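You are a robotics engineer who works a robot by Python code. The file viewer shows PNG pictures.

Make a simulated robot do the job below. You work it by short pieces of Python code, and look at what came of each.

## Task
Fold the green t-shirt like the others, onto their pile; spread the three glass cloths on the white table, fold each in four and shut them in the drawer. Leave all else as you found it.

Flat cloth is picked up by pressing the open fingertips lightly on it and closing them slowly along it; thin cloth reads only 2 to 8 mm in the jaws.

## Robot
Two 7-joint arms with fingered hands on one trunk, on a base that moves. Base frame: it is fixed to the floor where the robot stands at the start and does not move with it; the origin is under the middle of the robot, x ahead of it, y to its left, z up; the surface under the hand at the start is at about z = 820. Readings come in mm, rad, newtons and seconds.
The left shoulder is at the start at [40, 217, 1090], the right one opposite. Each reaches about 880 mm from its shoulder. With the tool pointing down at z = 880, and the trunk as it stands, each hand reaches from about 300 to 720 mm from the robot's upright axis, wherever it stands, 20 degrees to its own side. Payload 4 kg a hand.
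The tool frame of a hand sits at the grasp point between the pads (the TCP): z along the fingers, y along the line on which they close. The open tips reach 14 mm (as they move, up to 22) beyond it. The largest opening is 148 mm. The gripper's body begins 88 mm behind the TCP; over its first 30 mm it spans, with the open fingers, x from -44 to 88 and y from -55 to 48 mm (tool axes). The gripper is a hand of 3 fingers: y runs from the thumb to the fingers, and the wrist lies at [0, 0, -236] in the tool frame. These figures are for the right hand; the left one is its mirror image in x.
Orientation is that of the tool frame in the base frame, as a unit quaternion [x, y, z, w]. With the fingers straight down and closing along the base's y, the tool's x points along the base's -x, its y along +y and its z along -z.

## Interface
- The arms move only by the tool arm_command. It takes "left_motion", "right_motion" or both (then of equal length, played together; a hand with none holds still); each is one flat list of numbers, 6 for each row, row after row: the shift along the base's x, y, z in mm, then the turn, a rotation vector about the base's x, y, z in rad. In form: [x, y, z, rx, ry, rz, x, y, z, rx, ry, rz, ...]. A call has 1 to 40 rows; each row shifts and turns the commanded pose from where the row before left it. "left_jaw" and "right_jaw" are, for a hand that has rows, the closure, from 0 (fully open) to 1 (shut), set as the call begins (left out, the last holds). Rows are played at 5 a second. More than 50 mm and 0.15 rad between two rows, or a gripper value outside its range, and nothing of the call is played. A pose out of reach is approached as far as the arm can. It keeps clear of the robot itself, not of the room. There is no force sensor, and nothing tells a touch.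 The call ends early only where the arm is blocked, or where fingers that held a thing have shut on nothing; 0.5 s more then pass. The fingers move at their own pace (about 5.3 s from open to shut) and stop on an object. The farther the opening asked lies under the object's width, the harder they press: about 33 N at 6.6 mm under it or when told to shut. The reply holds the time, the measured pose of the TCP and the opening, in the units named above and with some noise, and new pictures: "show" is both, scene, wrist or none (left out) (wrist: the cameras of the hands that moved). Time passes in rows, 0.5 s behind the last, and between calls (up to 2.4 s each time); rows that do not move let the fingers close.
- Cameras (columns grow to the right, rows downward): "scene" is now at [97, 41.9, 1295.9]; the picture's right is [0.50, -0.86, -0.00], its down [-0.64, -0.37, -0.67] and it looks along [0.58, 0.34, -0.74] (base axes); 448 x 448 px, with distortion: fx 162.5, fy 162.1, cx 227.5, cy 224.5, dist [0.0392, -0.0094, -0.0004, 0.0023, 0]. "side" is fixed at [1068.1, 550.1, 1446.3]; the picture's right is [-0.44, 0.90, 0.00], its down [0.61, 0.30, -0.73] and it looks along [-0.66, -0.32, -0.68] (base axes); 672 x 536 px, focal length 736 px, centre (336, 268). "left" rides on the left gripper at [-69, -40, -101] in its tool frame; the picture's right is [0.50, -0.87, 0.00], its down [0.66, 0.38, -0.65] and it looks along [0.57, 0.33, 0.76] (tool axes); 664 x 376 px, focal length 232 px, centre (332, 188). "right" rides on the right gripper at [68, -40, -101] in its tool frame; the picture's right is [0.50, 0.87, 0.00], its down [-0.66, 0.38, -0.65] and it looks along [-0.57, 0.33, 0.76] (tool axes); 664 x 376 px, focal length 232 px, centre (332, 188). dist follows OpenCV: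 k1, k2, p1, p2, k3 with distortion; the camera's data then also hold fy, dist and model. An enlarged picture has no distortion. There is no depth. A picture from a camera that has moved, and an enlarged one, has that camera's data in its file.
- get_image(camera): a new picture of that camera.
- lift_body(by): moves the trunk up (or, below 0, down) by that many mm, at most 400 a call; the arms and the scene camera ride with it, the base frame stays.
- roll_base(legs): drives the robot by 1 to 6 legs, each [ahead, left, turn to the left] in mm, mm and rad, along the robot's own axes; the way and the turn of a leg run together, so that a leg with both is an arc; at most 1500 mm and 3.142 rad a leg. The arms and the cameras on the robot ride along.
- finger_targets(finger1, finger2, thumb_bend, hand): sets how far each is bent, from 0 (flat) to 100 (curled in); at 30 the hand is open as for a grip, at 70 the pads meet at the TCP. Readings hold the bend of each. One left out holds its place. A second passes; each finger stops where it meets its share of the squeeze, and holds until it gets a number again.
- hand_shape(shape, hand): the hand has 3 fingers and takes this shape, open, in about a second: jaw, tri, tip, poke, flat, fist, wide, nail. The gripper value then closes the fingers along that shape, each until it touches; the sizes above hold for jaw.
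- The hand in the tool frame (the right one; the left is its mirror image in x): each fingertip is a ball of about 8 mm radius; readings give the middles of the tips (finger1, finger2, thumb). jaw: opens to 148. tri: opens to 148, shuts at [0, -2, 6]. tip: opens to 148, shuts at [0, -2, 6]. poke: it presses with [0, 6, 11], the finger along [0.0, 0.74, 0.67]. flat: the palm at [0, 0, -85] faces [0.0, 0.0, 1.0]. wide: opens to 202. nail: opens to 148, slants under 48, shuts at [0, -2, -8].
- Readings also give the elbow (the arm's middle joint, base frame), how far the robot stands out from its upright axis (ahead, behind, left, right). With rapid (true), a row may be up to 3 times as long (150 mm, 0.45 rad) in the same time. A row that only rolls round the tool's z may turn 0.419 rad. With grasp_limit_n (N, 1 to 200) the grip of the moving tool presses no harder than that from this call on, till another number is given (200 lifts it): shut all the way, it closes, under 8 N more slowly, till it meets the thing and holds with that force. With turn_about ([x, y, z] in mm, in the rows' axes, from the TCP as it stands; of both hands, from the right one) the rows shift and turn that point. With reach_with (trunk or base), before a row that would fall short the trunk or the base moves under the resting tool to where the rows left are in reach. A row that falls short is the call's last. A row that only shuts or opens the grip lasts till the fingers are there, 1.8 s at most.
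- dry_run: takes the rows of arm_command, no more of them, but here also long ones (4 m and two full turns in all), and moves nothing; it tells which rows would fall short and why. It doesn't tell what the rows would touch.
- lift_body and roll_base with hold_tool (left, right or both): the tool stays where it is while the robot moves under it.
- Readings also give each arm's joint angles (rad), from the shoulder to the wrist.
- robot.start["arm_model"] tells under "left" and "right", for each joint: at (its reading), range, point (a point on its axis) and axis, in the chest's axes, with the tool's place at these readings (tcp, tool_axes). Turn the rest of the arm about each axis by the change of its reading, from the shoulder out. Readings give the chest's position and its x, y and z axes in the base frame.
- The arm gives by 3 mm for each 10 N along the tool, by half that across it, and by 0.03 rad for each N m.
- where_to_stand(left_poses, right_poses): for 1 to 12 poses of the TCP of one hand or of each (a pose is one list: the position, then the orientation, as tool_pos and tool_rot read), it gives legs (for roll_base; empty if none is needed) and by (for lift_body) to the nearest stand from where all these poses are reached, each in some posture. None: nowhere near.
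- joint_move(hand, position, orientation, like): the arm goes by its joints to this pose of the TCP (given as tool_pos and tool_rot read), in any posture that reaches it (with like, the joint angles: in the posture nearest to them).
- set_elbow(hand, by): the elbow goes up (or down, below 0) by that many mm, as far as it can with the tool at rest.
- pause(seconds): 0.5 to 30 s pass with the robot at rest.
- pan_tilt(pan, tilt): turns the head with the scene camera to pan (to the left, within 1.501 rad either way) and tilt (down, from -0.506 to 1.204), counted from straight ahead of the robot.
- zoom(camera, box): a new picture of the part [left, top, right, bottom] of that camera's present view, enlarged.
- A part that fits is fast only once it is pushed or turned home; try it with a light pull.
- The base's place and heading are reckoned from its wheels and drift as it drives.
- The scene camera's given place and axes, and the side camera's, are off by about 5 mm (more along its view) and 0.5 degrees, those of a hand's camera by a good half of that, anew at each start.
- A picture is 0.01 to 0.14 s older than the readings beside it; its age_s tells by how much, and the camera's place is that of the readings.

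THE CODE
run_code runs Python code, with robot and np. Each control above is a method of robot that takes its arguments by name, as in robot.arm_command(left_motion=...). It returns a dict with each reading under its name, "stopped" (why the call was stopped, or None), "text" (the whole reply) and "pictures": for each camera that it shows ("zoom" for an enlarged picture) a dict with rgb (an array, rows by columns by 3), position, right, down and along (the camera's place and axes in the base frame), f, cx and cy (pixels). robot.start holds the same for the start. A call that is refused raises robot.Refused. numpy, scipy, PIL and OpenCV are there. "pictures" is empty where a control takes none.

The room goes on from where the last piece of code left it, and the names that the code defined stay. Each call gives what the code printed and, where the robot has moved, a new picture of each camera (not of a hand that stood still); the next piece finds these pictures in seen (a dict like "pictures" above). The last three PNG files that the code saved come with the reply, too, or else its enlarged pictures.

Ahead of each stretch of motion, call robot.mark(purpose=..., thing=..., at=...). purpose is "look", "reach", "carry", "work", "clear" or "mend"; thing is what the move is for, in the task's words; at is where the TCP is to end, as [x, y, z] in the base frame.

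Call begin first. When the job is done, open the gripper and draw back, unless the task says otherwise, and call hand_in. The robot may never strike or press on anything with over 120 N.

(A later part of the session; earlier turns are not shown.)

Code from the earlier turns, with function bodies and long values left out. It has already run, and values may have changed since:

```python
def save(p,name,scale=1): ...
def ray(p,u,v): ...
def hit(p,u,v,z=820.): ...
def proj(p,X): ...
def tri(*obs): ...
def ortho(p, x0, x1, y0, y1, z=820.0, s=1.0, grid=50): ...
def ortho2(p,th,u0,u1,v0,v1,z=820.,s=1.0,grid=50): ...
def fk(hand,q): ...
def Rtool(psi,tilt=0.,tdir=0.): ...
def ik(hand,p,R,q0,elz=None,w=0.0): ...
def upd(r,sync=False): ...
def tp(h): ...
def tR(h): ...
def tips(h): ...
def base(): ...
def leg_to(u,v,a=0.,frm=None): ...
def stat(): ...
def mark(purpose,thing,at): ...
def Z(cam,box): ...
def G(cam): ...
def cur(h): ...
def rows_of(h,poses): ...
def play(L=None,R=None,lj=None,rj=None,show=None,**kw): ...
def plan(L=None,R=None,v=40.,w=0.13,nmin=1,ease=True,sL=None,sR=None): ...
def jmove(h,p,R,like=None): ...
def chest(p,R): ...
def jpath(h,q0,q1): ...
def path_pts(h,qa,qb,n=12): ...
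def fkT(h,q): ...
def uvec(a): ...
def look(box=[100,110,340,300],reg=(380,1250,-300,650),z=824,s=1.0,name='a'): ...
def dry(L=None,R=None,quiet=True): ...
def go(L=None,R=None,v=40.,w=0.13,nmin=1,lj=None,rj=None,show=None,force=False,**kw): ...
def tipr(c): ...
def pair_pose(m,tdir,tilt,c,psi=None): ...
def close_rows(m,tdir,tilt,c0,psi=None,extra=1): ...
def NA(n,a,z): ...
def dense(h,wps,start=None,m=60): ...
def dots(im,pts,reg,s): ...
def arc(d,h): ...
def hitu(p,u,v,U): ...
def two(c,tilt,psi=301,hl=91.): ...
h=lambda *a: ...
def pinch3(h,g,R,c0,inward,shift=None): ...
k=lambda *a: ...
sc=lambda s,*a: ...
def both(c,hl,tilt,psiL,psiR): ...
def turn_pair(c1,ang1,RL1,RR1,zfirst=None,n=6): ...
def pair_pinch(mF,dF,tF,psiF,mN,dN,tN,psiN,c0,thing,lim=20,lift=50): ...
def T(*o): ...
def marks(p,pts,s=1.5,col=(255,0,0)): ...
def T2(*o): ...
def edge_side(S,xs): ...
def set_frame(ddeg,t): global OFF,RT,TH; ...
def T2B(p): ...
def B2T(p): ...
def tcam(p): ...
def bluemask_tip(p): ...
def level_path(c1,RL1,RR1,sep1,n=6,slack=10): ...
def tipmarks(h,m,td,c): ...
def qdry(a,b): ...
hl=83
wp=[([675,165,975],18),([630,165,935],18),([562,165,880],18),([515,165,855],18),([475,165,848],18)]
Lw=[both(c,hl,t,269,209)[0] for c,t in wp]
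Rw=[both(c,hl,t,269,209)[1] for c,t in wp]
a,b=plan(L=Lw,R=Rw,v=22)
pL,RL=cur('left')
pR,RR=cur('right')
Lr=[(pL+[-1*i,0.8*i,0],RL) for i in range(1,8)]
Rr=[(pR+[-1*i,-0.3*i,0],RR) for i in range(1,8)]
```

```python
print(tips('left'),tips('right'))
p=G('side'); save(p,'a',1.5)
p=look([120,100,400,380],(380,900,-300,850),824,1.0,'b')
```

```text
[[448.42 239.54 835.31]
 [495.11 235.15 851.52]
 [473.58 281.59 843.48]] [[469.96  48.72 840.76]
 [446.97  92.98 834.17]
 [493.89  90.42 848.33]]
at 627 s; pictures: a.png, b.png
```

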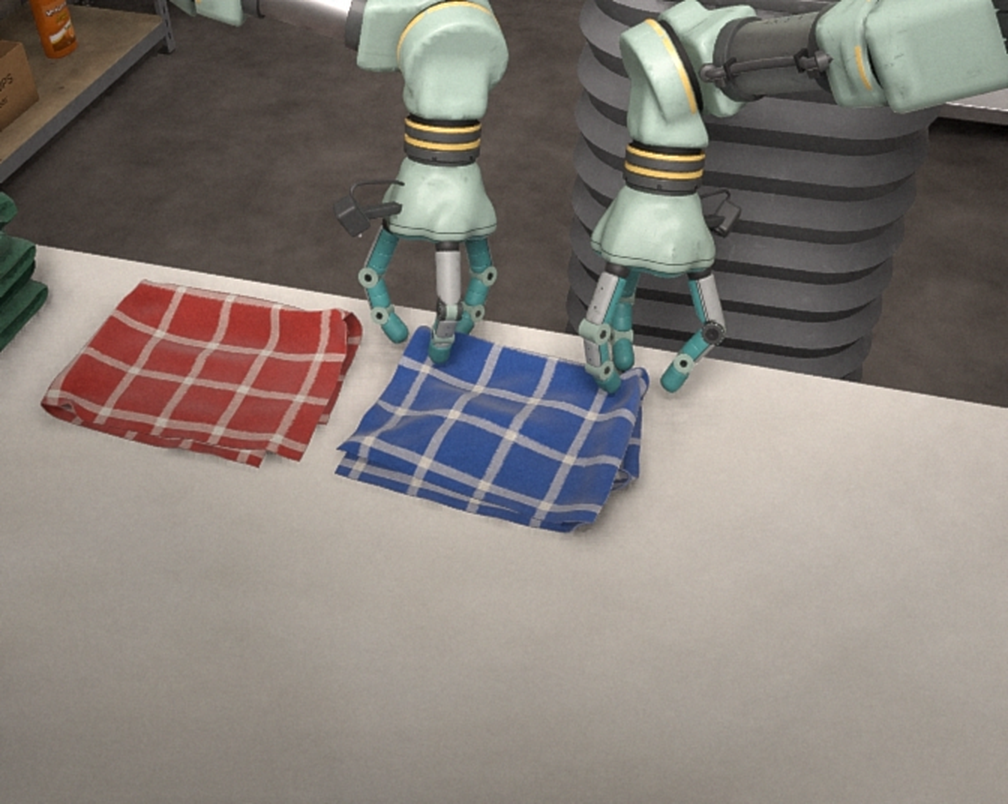

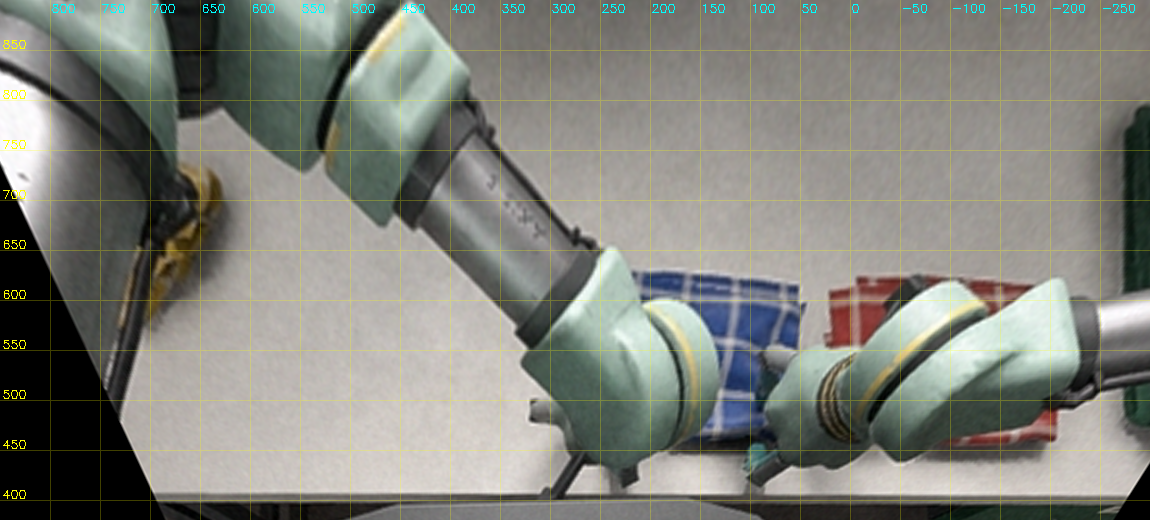

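```python
a,b=plan(L=[([466,255,866],Rtool(269,15,0)),([475,275,920],Rtool(269,8,0)),([510,350,1000],Rtool(262,0,0))],
         R=[([466,79,866],Rtool(209,13,0)),([475,70,920],Rtool(209,4,0)),([520,50,1000],Rtool(209,5,0))],v=32)
print(dry(a,b),len(a))
if qdry(a,b):
    mark('clear','blue glass cloth',[510,350,1000])
    play(a,b); stat()
    p=G('side'); save(p,'a',1.5)
```

```text
True 8
t 629.3 stopped None base [106.32 302.35   0.02] chest 1222.4
left tcp [ 512.78  347.98 1000.3 ] cmd [ 510.  350. 1000.] open 42.8 bend [59.0, 59.0, 58.0] q [1.817, 0.332, -1.819, 2.019, 2.142, -1.583, 0.33]
right tcp [519.64  47.35 998.5 ] cmd [ 520.   50. 1000.] open 42.1 bend [59.0, 59.0, 59.0] q [1.855, 1.002, -1.89, 2.224, 2.063, -1.658, -1.913]
at 629 s; pictures: scene, right, left, side, a.png
```

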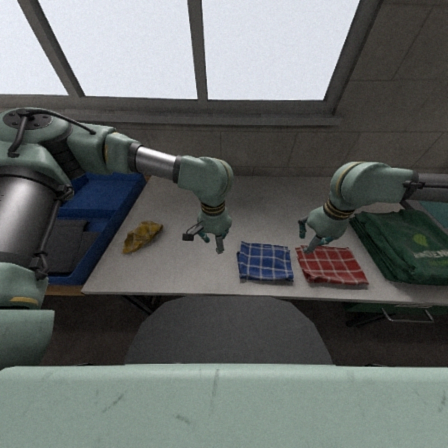

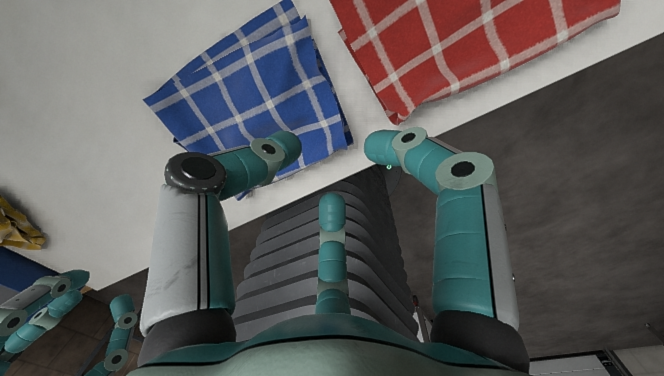

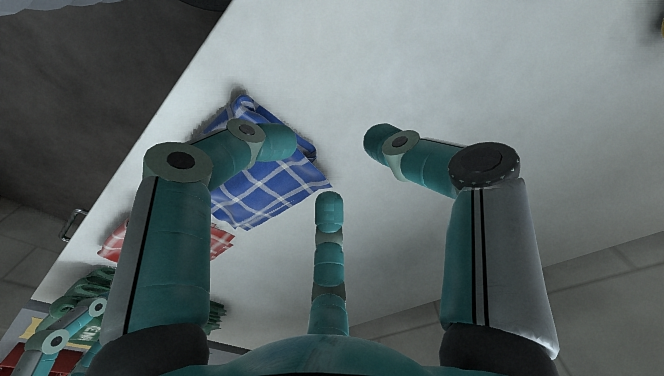

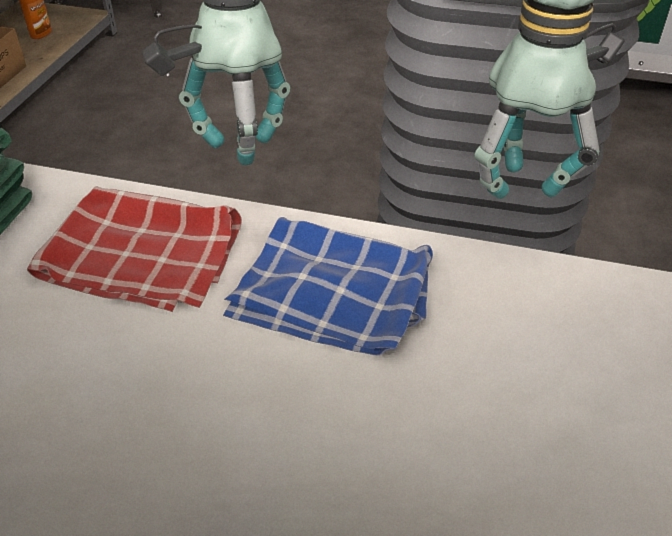

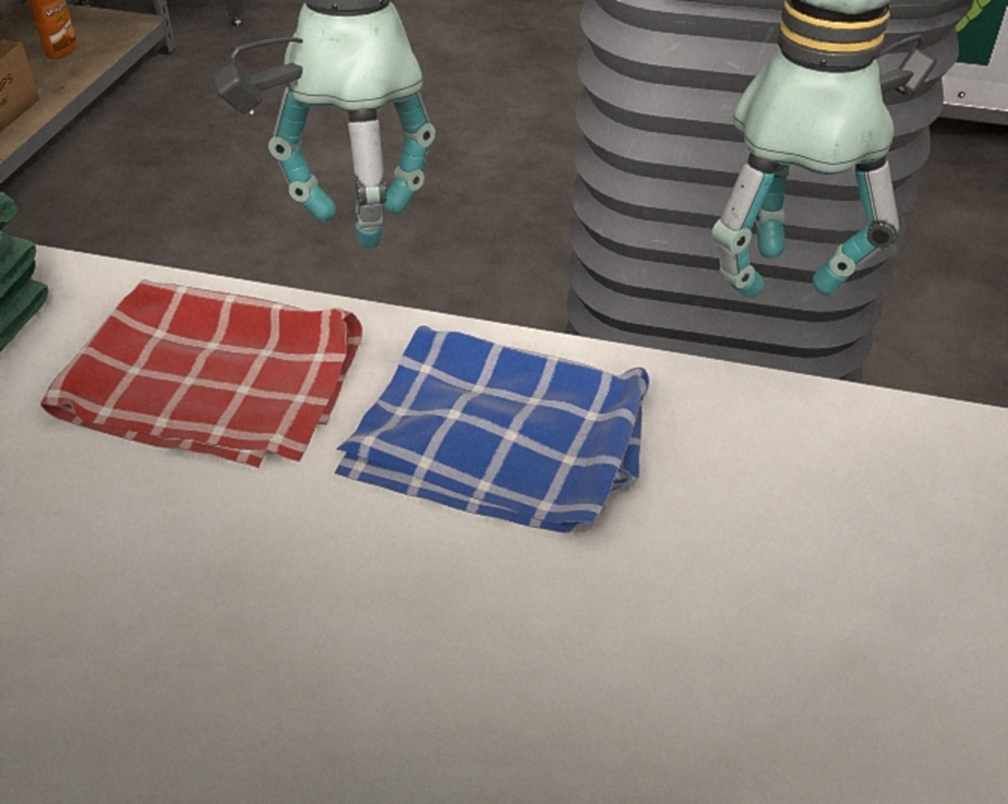

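```python
y0=Z('scene',[105,200,180,275]); save(y0,'a',1.5)
mark('reach','yellow glass cloth',tp('left')+[0,208,0])
upd(robot.roll_base(legs=[leg_to(110,514,0.0)]),True); stat()
uv,_=proj(G('scene'),np.array([630,720,830.])); print(uv)
y1=Z('scene',[uv[0]-38,uv[1]-38,uv[0]+38,uv[1]+38]); save(y1,'b',1.5)
```

```text
t 631.9 stopped None base [107.39 513.88   0.  ] chest 1222.4
left tcp [ 517.41  545.92 1000.3 ] cmd [ 517.41  545.92 1000.3 ] open 42.8 bend [59.0, 59.0, 58.0] q [1.817, 0.33, -1.82, 2.019, 2.142, -1.583, 0.332]
right tcp [516.73 245.05 998.1 ] cmd [516.73 245.05 998.1 ] open 42.1 bend [59.0, 59.0, 59.0] q [1.855, 1.002, -1.89, 2.224, 2.061, -1.658, -1.911]
[180.24 242.51]
at 632 s; pictures: scene, right, left, side, a.png, b.png
```

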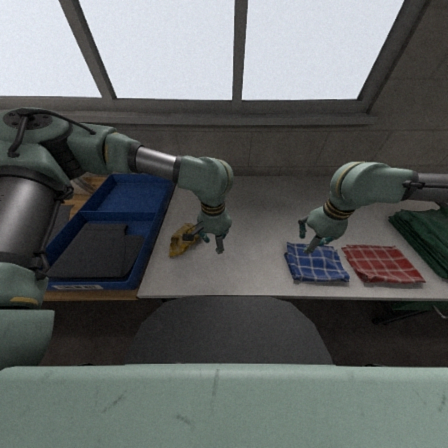

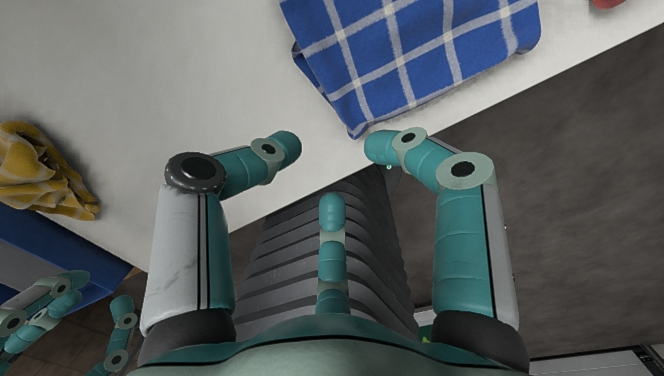

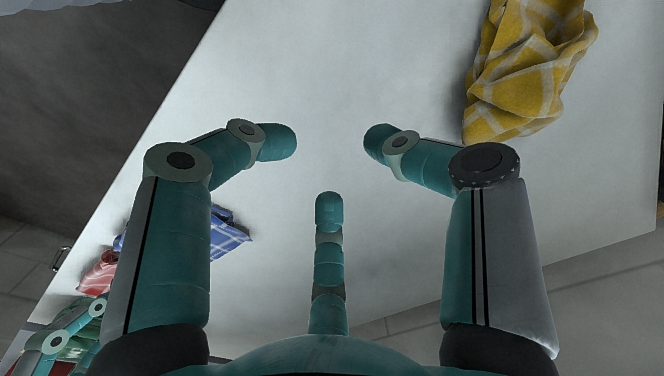

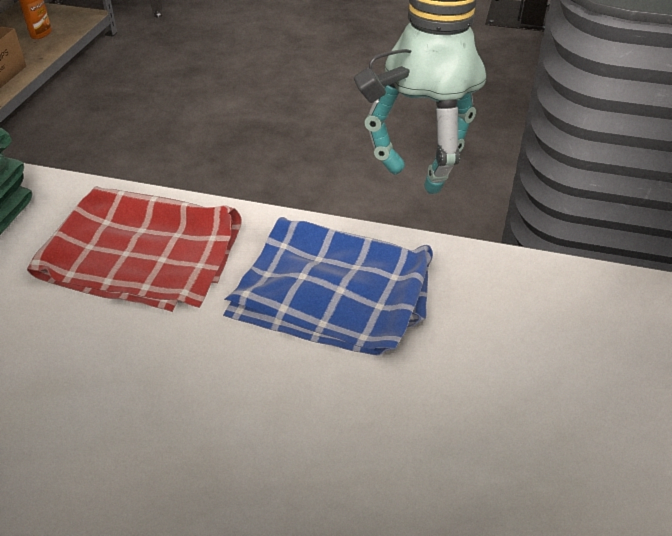

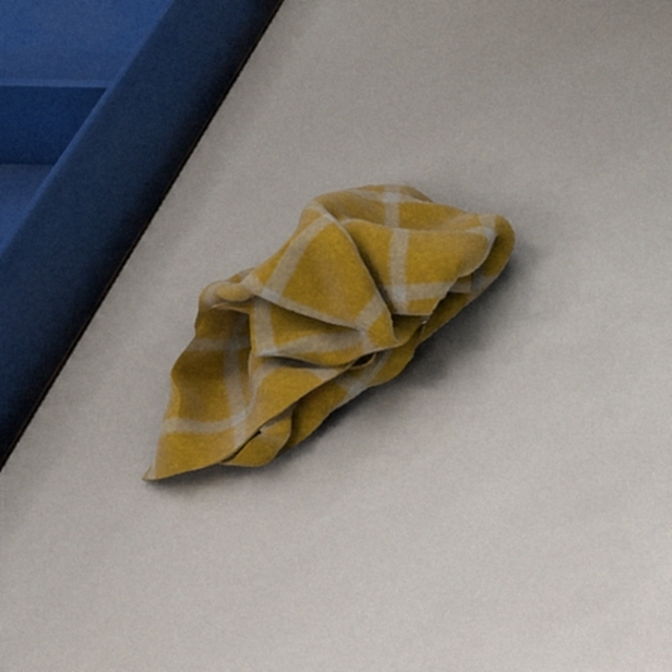

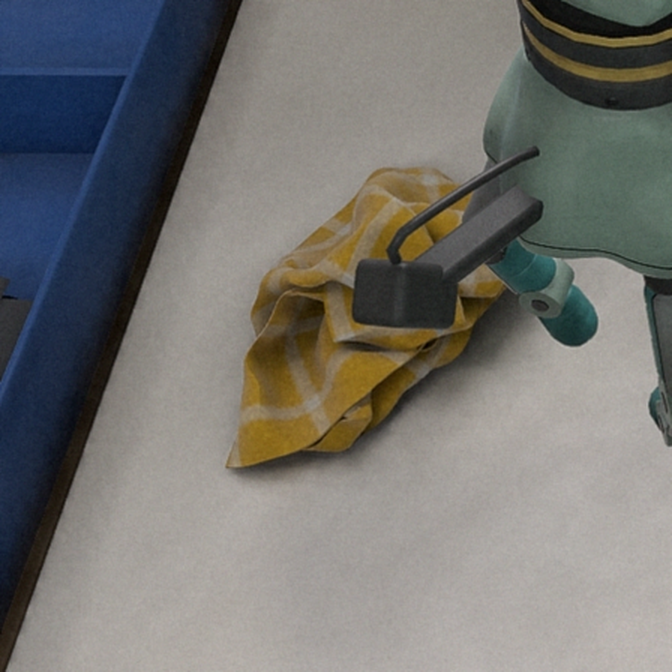

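```python
yr=Z('right',[0,110,130,240]); save(yr,'a',1.5)
print(yr['rgb'].shape)
print('corner',T2((y0,1.5,143,480),(y1,1.5,226,467)))
for z in (822,830,840): print(z,hit(y1,226/1.5,467/1.5,z),hit(y1,240/1.5,412/1.5,z),hit(y1,303/1.5,447/1.5,z),hit(y1,305/1.5,408/1.5,z))
save(ortho(y1,480,800,600,860,z=825,s=3,grid=20),'b')
```

```text
(376, 664, 3)
corner (array([556.3, 756.5, 834. ]), [0.3, 0.3])
822 [562.85 761.42 822.  ] [593.39 761.88 822.  ] [573.68 726.9  822.  ] [595.62 730.42 822.  ]
830 [558.24 758.08 830.  ] [588.38 758.55 830.  ] [568.93 724.03 830.  ] [590.58 727.5  830.  ]
840 [552.49 753.92 840.  ] [582.13 754.37 840.  ] [563.   720.43 840.  ] [584.29 723.84 840.  ]
at 632 s; pictures: a.png, b.png
```

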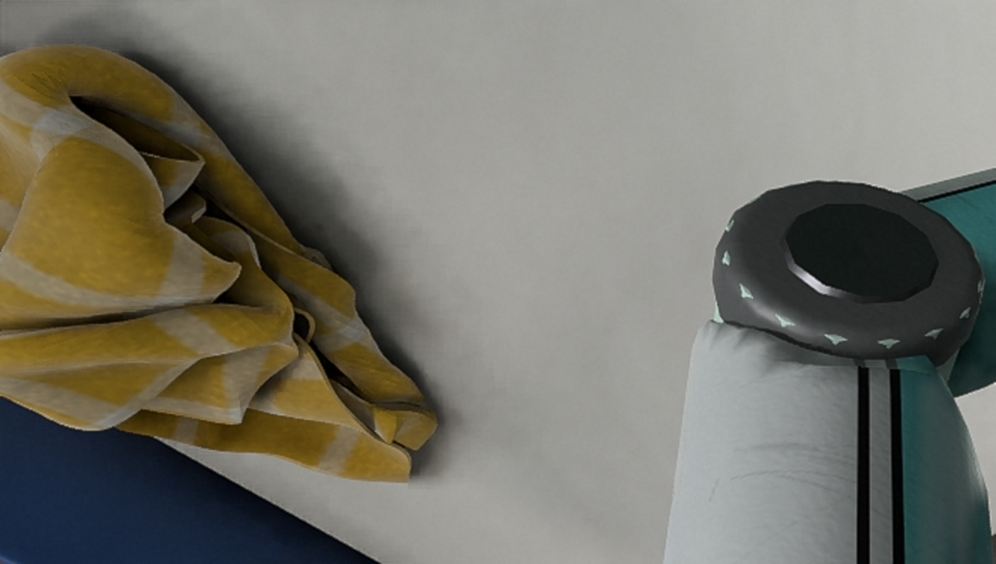

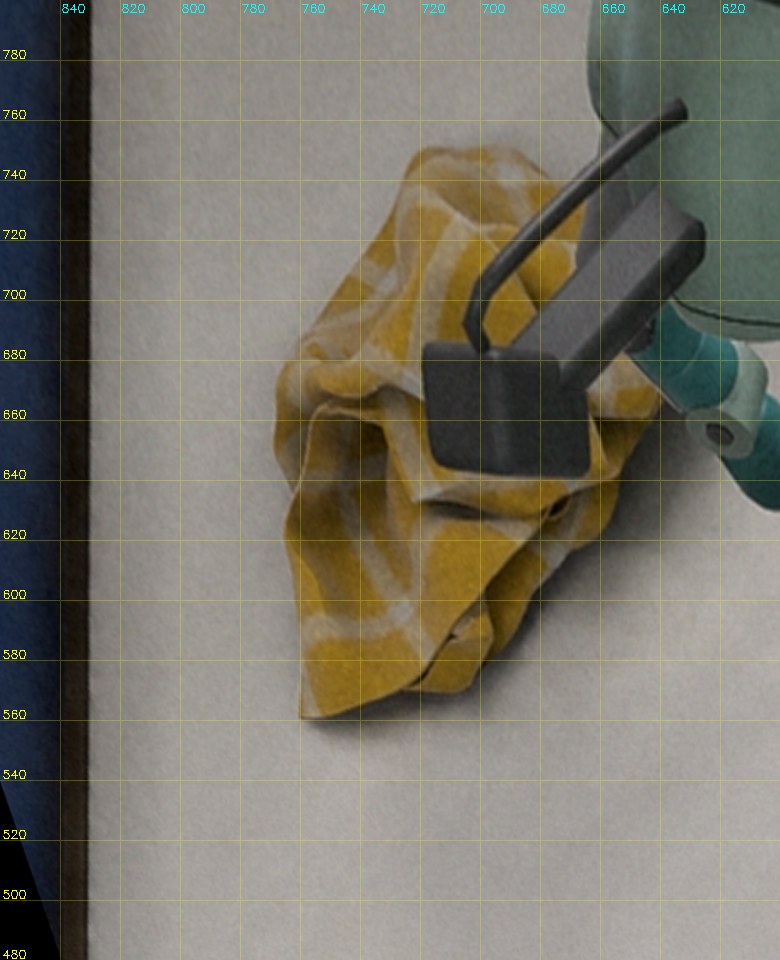

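```python
print('corner',T2((y0,1.5,143,480),(y1,1.5,226,467),(yr,1.5,408,482)))
print('lower nose',T2((y1,1.5,350,449),(yr,1.5,437,425)))
print('flap near edge/stripe',T2((y0,1.5,243,437),(y1,1.5,331,425),(yr,1.5,385,440)))
print('left edge stripe',T2((y0,1.5,163,425),(y1,1.5,240,412),(yr,1.5,330,473)))
Rg=Rtool(208)
mark('reach','yellow glass cloth',[578,744,836])
go(L=[([560,715,935],Rtool(220)),([574,742,885],Rg)],lj=0.8,v=36); stat()
pl=G('left'); save(pl,'a',1.5)
uv,_=proj(pl,np.array([578,744,830.])); print(uv)
zl=Z('left',[uv[0]-95,max(0,uv[1]-60),uv[0]+95,max(0,uv[1]-60)+120]); save(zl,'b',1.5)
```

```text
corner (array([564.4, 765.3, 814.8]), [5.0, 2.5, 5.9])
lower nose (array([572.9, 704.4, 818. ]), [1.9, 1.9])
flap near edge/stripe (array([580.3, 715.5, 830.3]), [5.5, 2.5, 4.0])
left edge stripe (array([585.3, 758.3, 830.7]), [4.4, 2.3, 5.9])
t 634.3 stopped None base [107.39 513.88   0.  ] chest 1222.4
left tcp [573.52 744.11 884.7 ] cmd [574. 742. 885.] open 30.0 bend [62.0, 63.0, 62.0] q [1.421, 0.813, -1.689, 1.88, 1.897, -1.651, -1.068]
right tcp [516.51 246.72 998.7 ] cmd [516.73 245.05 998.1 ] open 42.1 bend [59.0, 59.0, 59.0] q [1.855, 1.002, -1.89, 2.224, 2.061, -1.658, -1.911]
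[339.07 129.56]
at 634 s; pictures: scene, left, side, a.png, b.png
```

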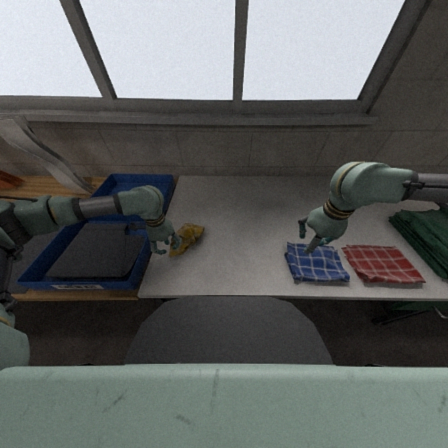

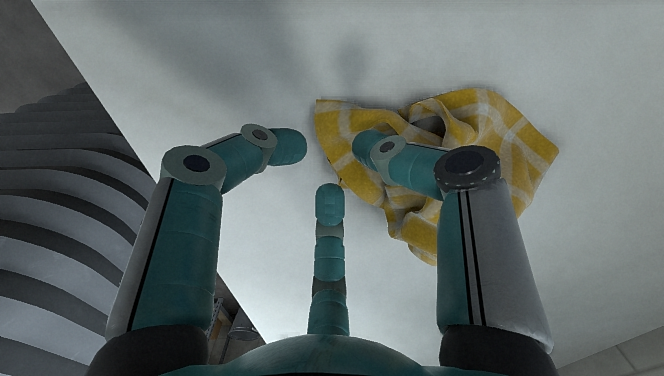

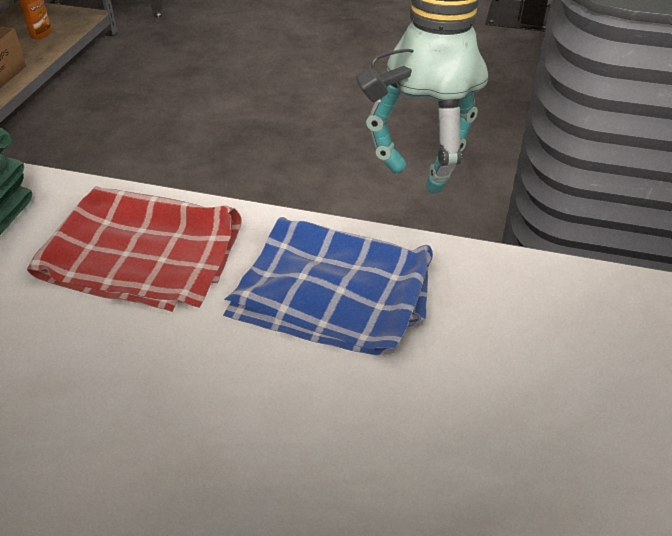

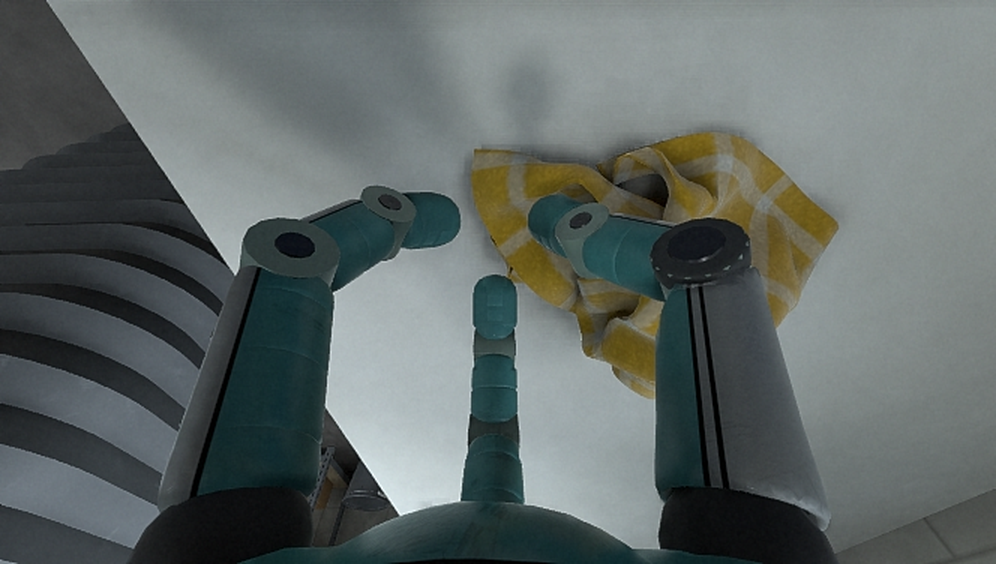

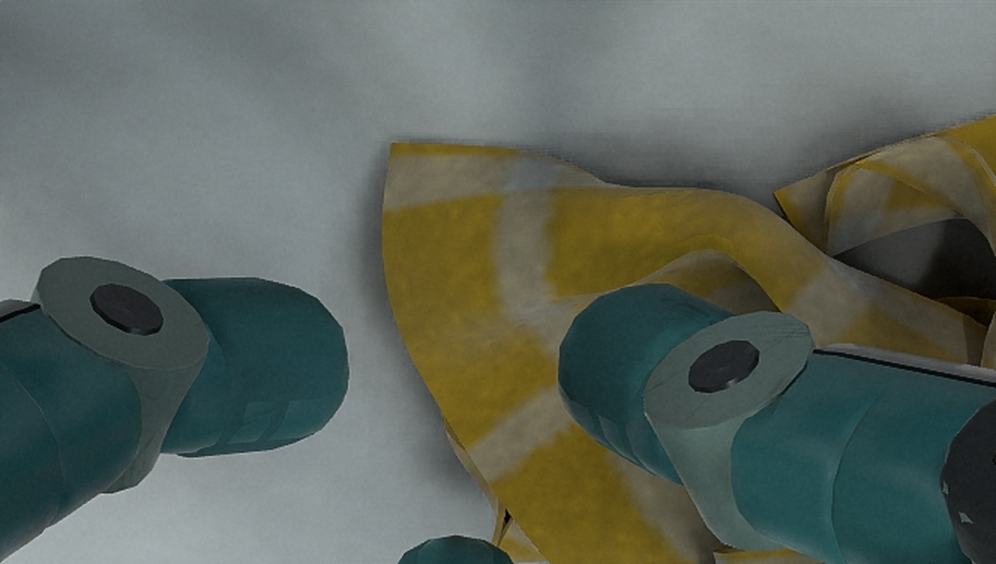

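```python
print('corner',T2((y1,1.5,226,467),(zl,1.5,391,143)))
print('left edge stripe',T2((y1,1.5,243,412),(zl,1.5,525,165)))
print('stripe/near edge',T2((y1,1.5,331,425),(zl,1.5,478,478)))
print('cross',T2((y1,1.5,308,405),(zl,1.5,545,335)))
def tip3(g,psi,c): return [np.array(g,float)+uvec(psi+a)*tipr(c) for a in (-60,60,180)]
g=[579,745,824]; pts=tip3(g,208,0.8); print(np.array(pts))
im1=marks(zl,pts); im2=marks(y1,pts); save(im1,'a'); save(im2,'b')
```

```text
corner (array([562.9, 762.5, 820.6]), [0.9, 0.9])
left edge stripe (array([585.4, 759.5, 828.7]), [4.0, 4.0])
stripe/near edge (array([575. , 711. , 837.4]), [1.4, 1.4])
cross (array([589.6, 729.5, 826.4]), [4.9, 4.9])
[[559.66 757.08 824.  ]
 [578.2  722.21 824.  ]
 [599.13 755.7  824.  ]]
at 634 s; pictures: a.png, b.png
```

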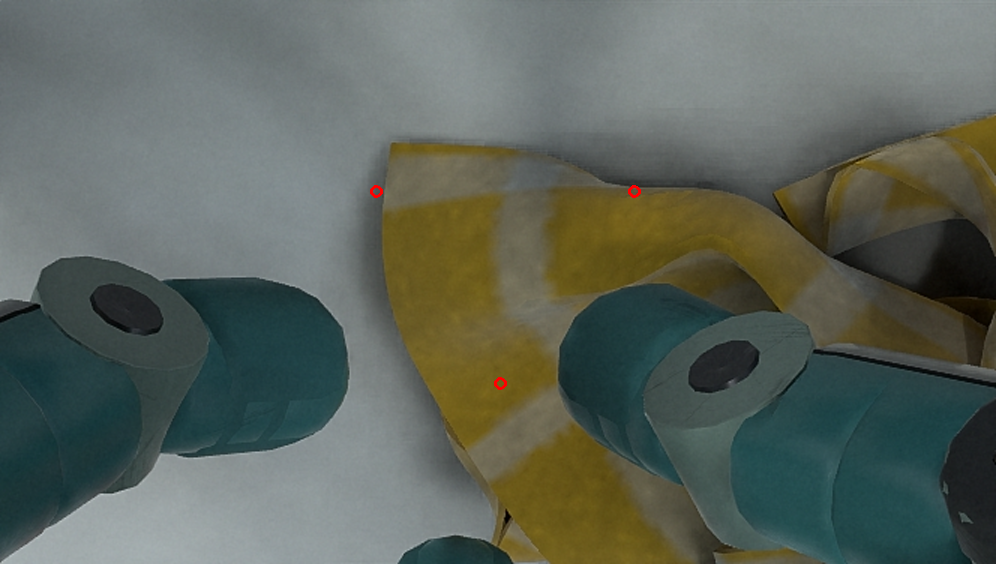

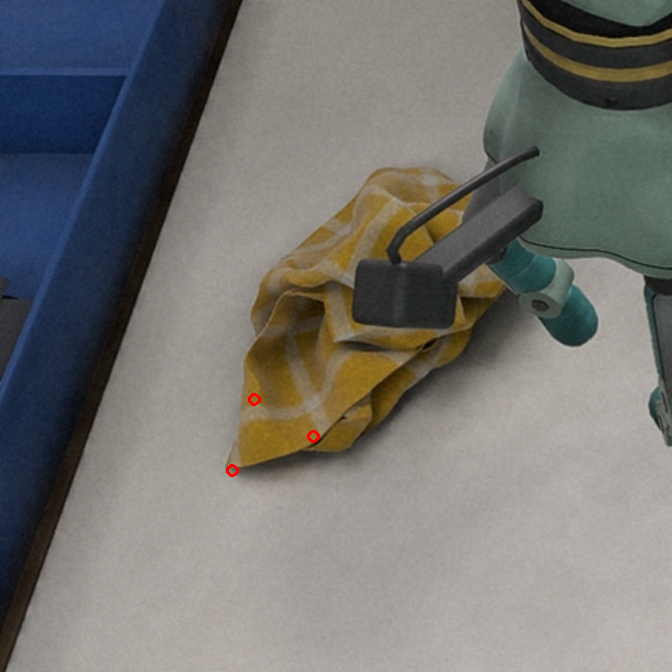

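```python
Rg=Rtool(208,4,270); g=np.array([585,746,835.0])
a,_=plan(L=[(g+[0,0,10],Rg)],v=20); a+=[(g+[0,0,4],Rg),(g,Rg)]
play(a,lj=0.81); print(tips('left'))
mark('work','yellow glass cloth (pinch corner)',g)
play([(g,Rg)]*7,lj=1,grasp_limit_n=20); stat()
mark('work','yellow glass cloth (spread)',[600,700,1350])
go(L=[([585,742,900],Rg)],v=22); stat()
pl=G('left'); save(pl,'a',1.5)
uv,_=proj(G('scene'),np.array([600,730,860.]))
save(Z('scene',[uv[0]-38,uv[1]-38,uv[0]+38,uv[1]+38]),'b',1.5)
```

```text
[[566.18 758.83 829.54]
 [584.06 726.11 832.53]
 [604.9  757.76 829.53]]
t 638.7 stopped None base [107.39 513.88   0.  ] chest 1222.4
left tcp [585.54 747.34 837.5 ] cmd [585. 746. 835.] open 0.0 bend [70.0, 69.0, 70.0] q [1.288, 0.815, -1.641, 1.766, 1.801, -1.518, -1.23]
right tcp [516.49 246.62 998.6 ] cmd [516.73 245.05 998.1 ] open 42.1 bend [59.0, 59.0, 59.0] q [1.855, 1.0, -1.89, 2.222, 2.061, -1.658, -1.913]
t 640.4 stopped None base [107.39 513.88   0.  ] chest 1222.4
left tcp [584.53 743.25 899.9 ] cmd [585. 742. 900.] open 0.0 bend [70.0, 70.0, 70.0] q [1.422, 0.836, -1.639, 1.845, 1.948, -1.63, -1.148]
right tcp [516.62 246.8  998.6 ] cmd [516.73 245.05 998.1 ] open 42.1 bend [59.0, 59.0, 59.0] q [1.855, 1.0, -1.89, 2.224, 2.061, -1.658, -1.913]
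at 640 s; pictures: scene, left, side, a.png, b.png
```

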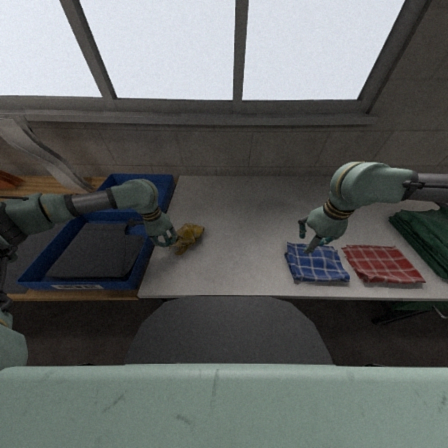

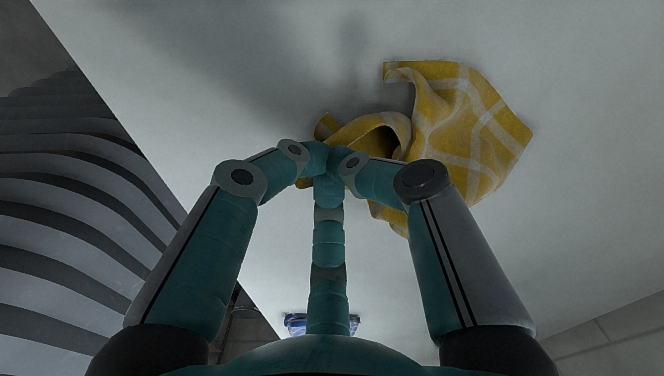

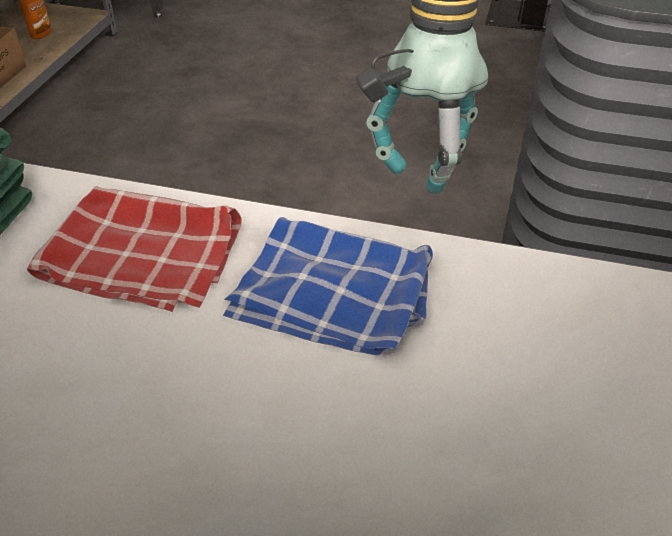

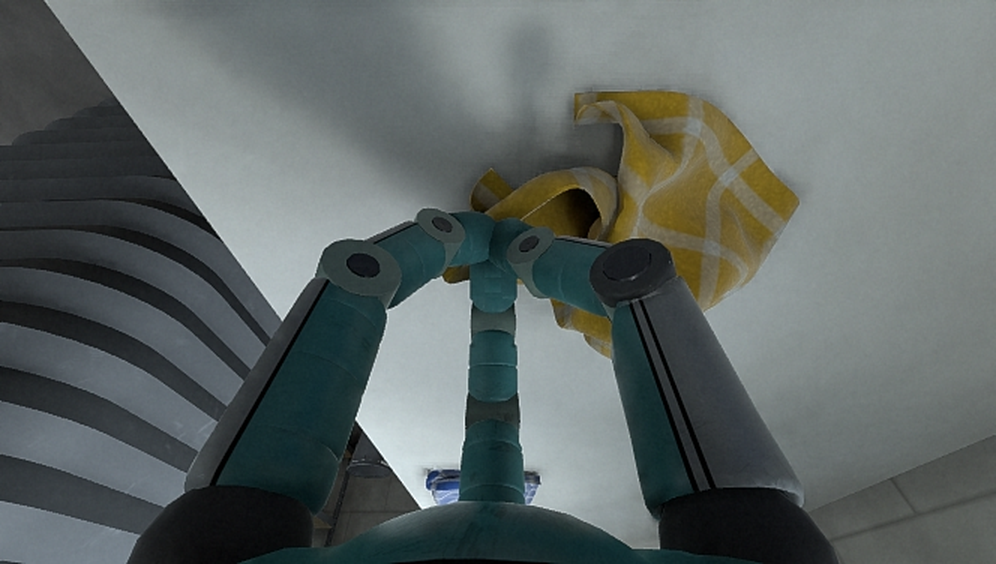

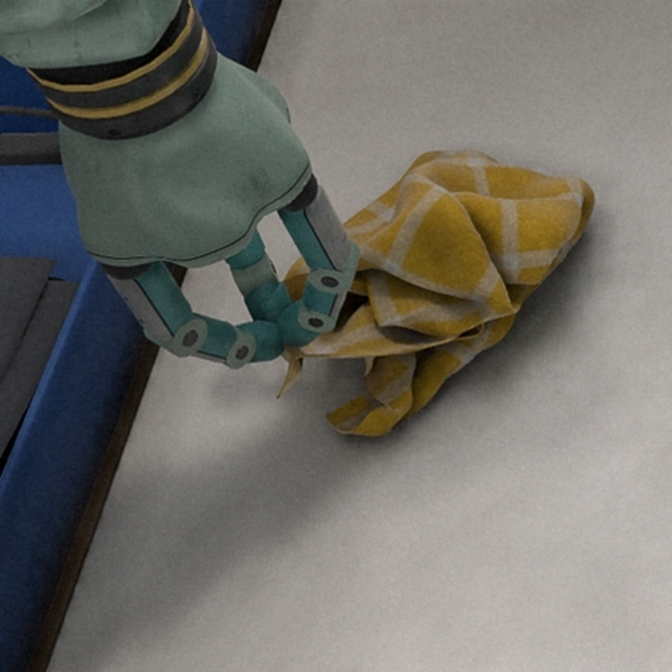

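```python
a,b=plan(L=[([620,715,1000],Rtool(208,5,330)),([660,680,1180],Rtool(208,22,345)),([680,660,1350],Rtool(208,38,345))],v=26)
print(dry(a,b),len(a))
if qdry(a,b):
    mark('work','yellow glass cloth (spread)',a[-1][0])
    play(a,b); stat()
    save(G('left'),'a',1.5)
    uv,_=proj(G('scene'),np.array([680,660,1100.]))
    save(Z('scene',[uv[0]-75,uv[1]-75,uv[0]+75,uv[1]+75]),'b',2)
```

```text
True 20
t 645.5 stopped None base [107.39 513.88   0.  ] chest 1222.4
left tcp [ 680.33  660.16 1350.1 ] cmd [ 680.  660. 1350.] open 0.1 bend [70.0, 70.0, 70.0] q [2.155, 0.599, -1.408, 1.576, 2.222, -1.902, -1.016]
right tcp [516.67 246.48 998.5 ] cmd [516.73 245.05 998.1 ] open 42.1 bend [59.0, 59.0, 59.0] q [1.855, 1.0, -1.89, 2.222, 2.061, -1.658, -1.913]
at 646 s; pictures: scene, left, side, a.png, b.png
```

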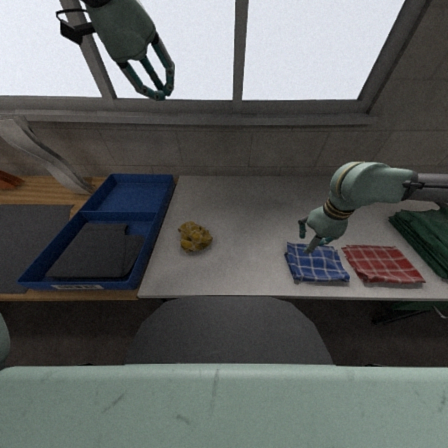

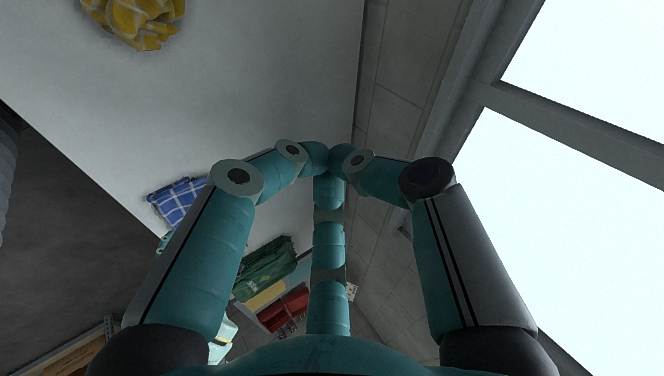

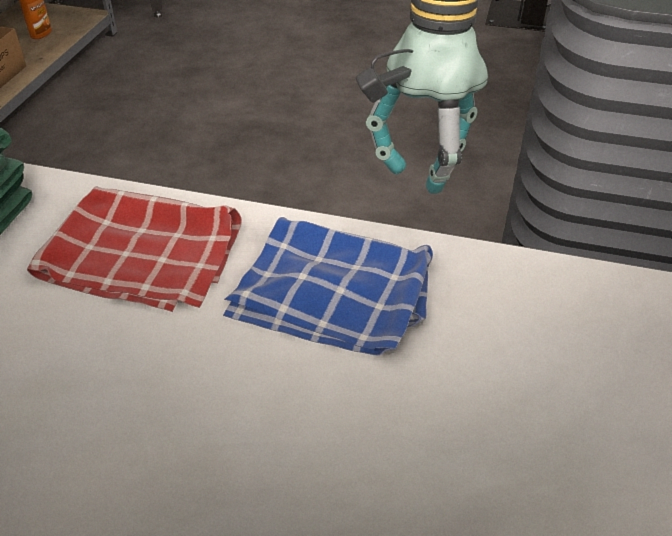

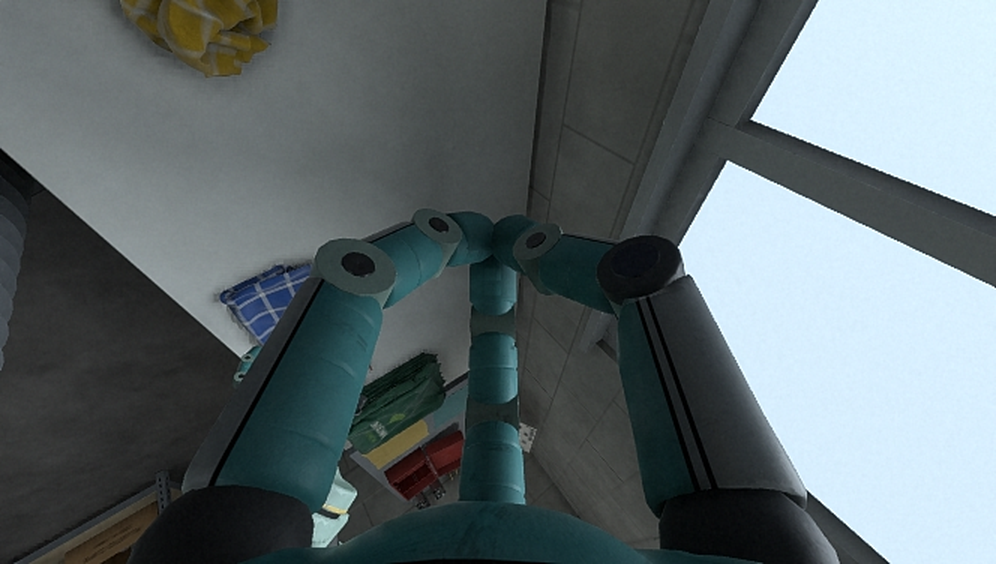

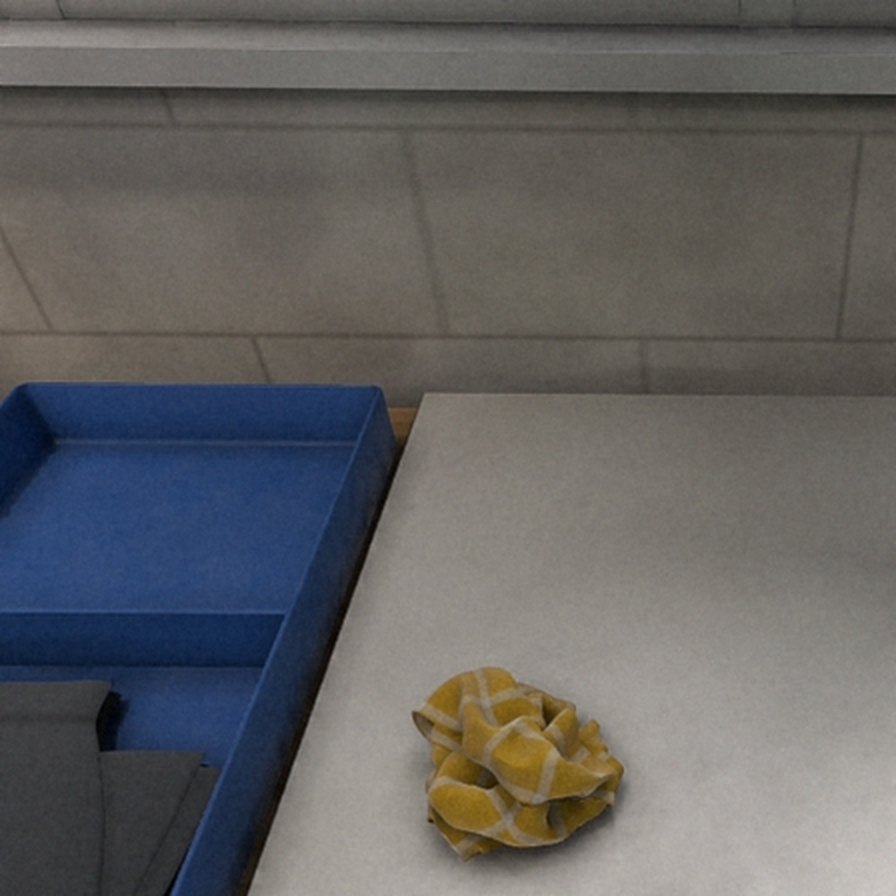

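```python
c=np.array([640,680,845.])
uv,_=proj(G('scene'),c); y1=Z('scene',[uv[0]-26,uv[1]-26,uv[0]+26,uv[1]+26]); save(y1,'a',2)
uv,_=proj(G('left'),c); print(uv); yl=Z('left',[uv[0]-70,0,uv[0]+70,80]); save(yl,'b',1.5)
uv,_=proj(G('right'),c); print(uv); yr=Z('right',[0,uv[1]-65,150,uv[1]+55]); save(yr,'c',1.5)
```

```text
[114.05 -17.54]
[ 45.33 184.34]
at 646 s; pictures: a.png, b.png, c.png
```

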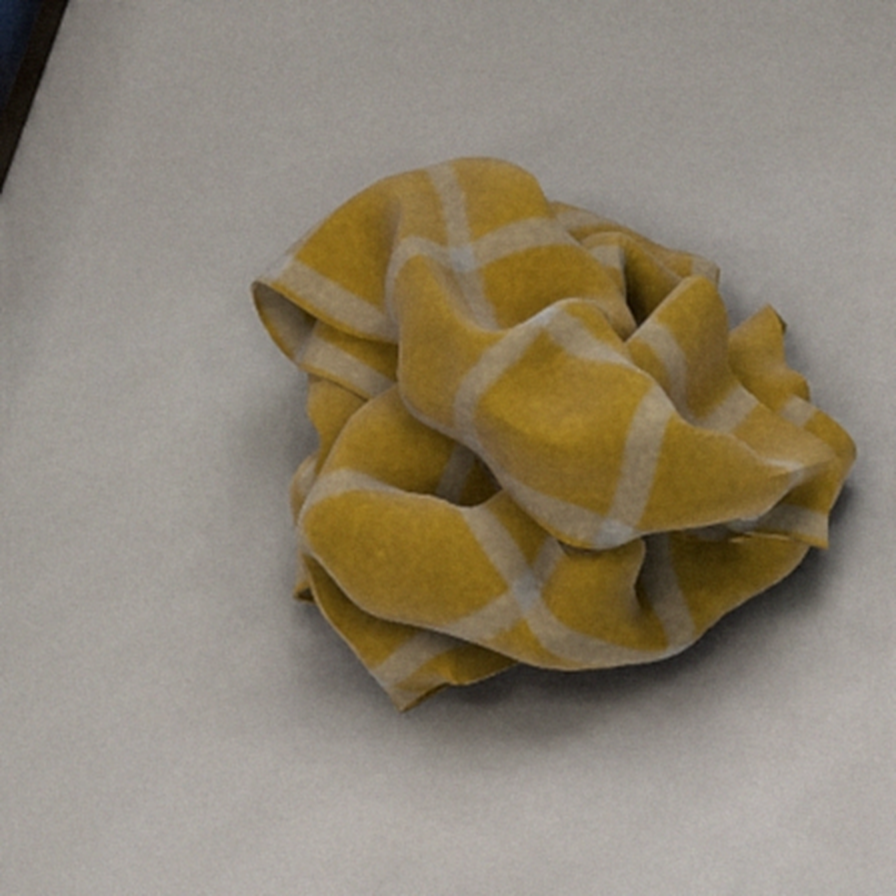

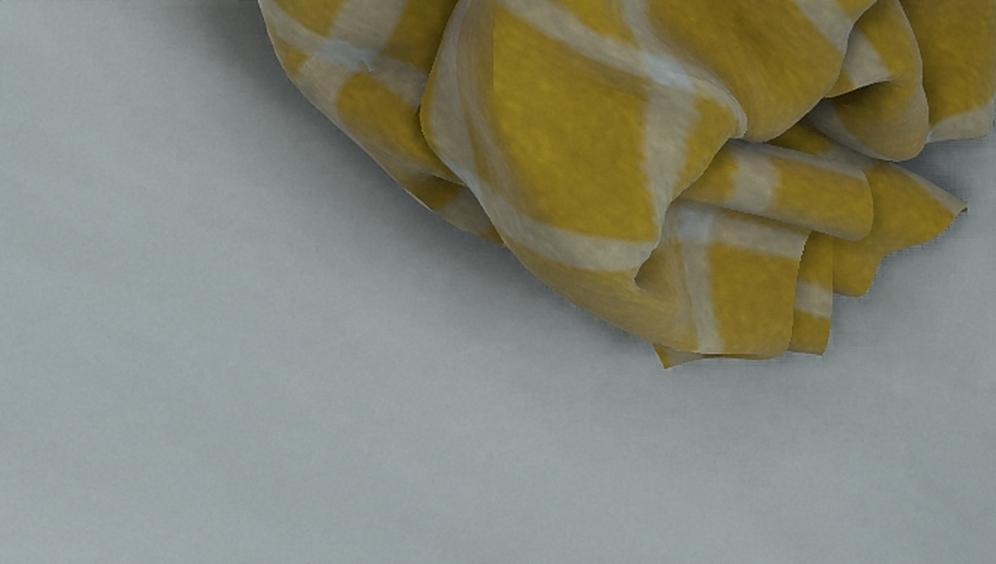

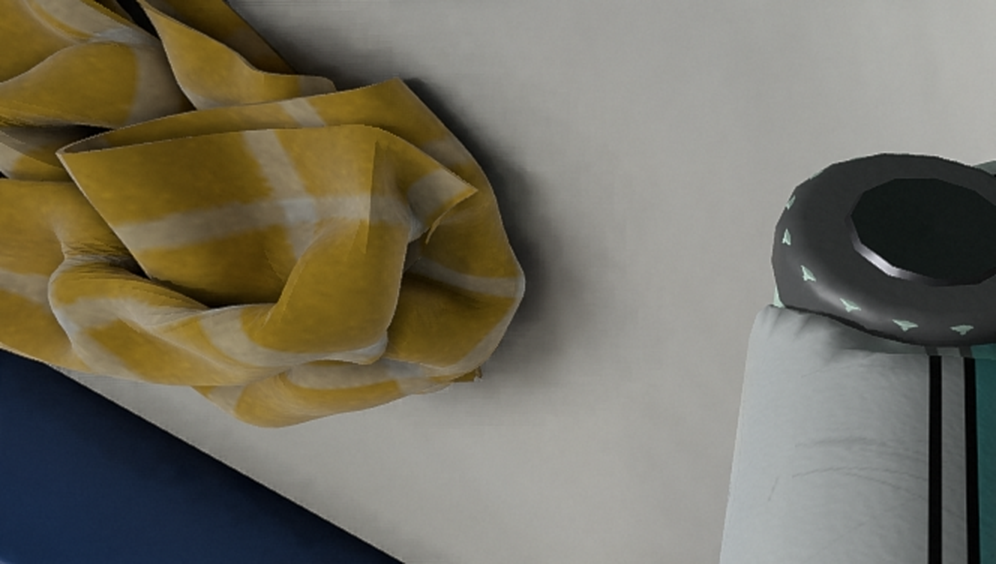

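```python
print('corner',T2((y1,2,828,547),(yr,1.5,478,192),(yl,1.5,667,368)))
print('ridge end',T2((y1,2,834,461),(yr,1.5,378,127)))
print('stripe@edge',T2((y1,2,790,405),(yr,1.5,260,131)))
print('edge top',T2((y1,2,700,275),(yr,1.5,57,152)))
print('cross1',T2((y1,2,617,533),(yr,1.5,355,352)))
print('cross2',T2((y1,2,560,318),(yr,1.5,70,270),(yl,1.5,668,75)))
print('cross3',T2((y1,2,750,522),(yr,1.5,412,222)))
print('lower edge',T2((y1,2,856,455),(yr,1.5,400,78),(yl,1.5,825,355)))
print('near-left corner',T2((y1,2,402,710),(yr,1.5,481,378)))
print('low fold',T2((y1,2,680,650),(yr,1.5,523,288)))
uv,_=proj(G('right'),np.array([612,615,845.])); zr=Z('right',[max(0,uv[0]-55),uv[1]-31,max(0,uv[0]-55)+110,uv[1]+31]); save(zr,'a',1.5)
uv,_=proj(G('scene'),np.array([615,630,850.])); zs=Z('scene',[uv[0]-14,uv[1]-14,uv[0]+14,uv[1]+14]); save(zs,'b',2)
```

```text
corner (array([620.2, 582. , 830.5]), [2.1, 2.2, 0.3])
ridge end (array([646.6, 582.4, 832. ]), [1.7, 1.7])
stripe@edge (array([658.9, 594.5, 843.9]), [0.7, 0.7])
edge top (array([680.2, 616.9, 867.8]), [1.8, 1.8])
cross1 (array([605.2, 631. , 861.4]), [0.3, 0.3])
cross2 (array([656.7, 648.6, 876.2]), [3.6, 4.0, 5.8])
cross3 (array([624.1, 602.1, 836.8]), [1.5, 1.5])
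lower edge (array([655.7, 576.2, 820.8]), [3.3, 3.8, 1.7])
near-left corner (array([581.7, 688.1, 814.2]), [2.3, 2.3])
low fold (array([594.1, 618.4, 822.8]), [2.1, 2.1])
at 646 s; pictures: a.png, b.png
```

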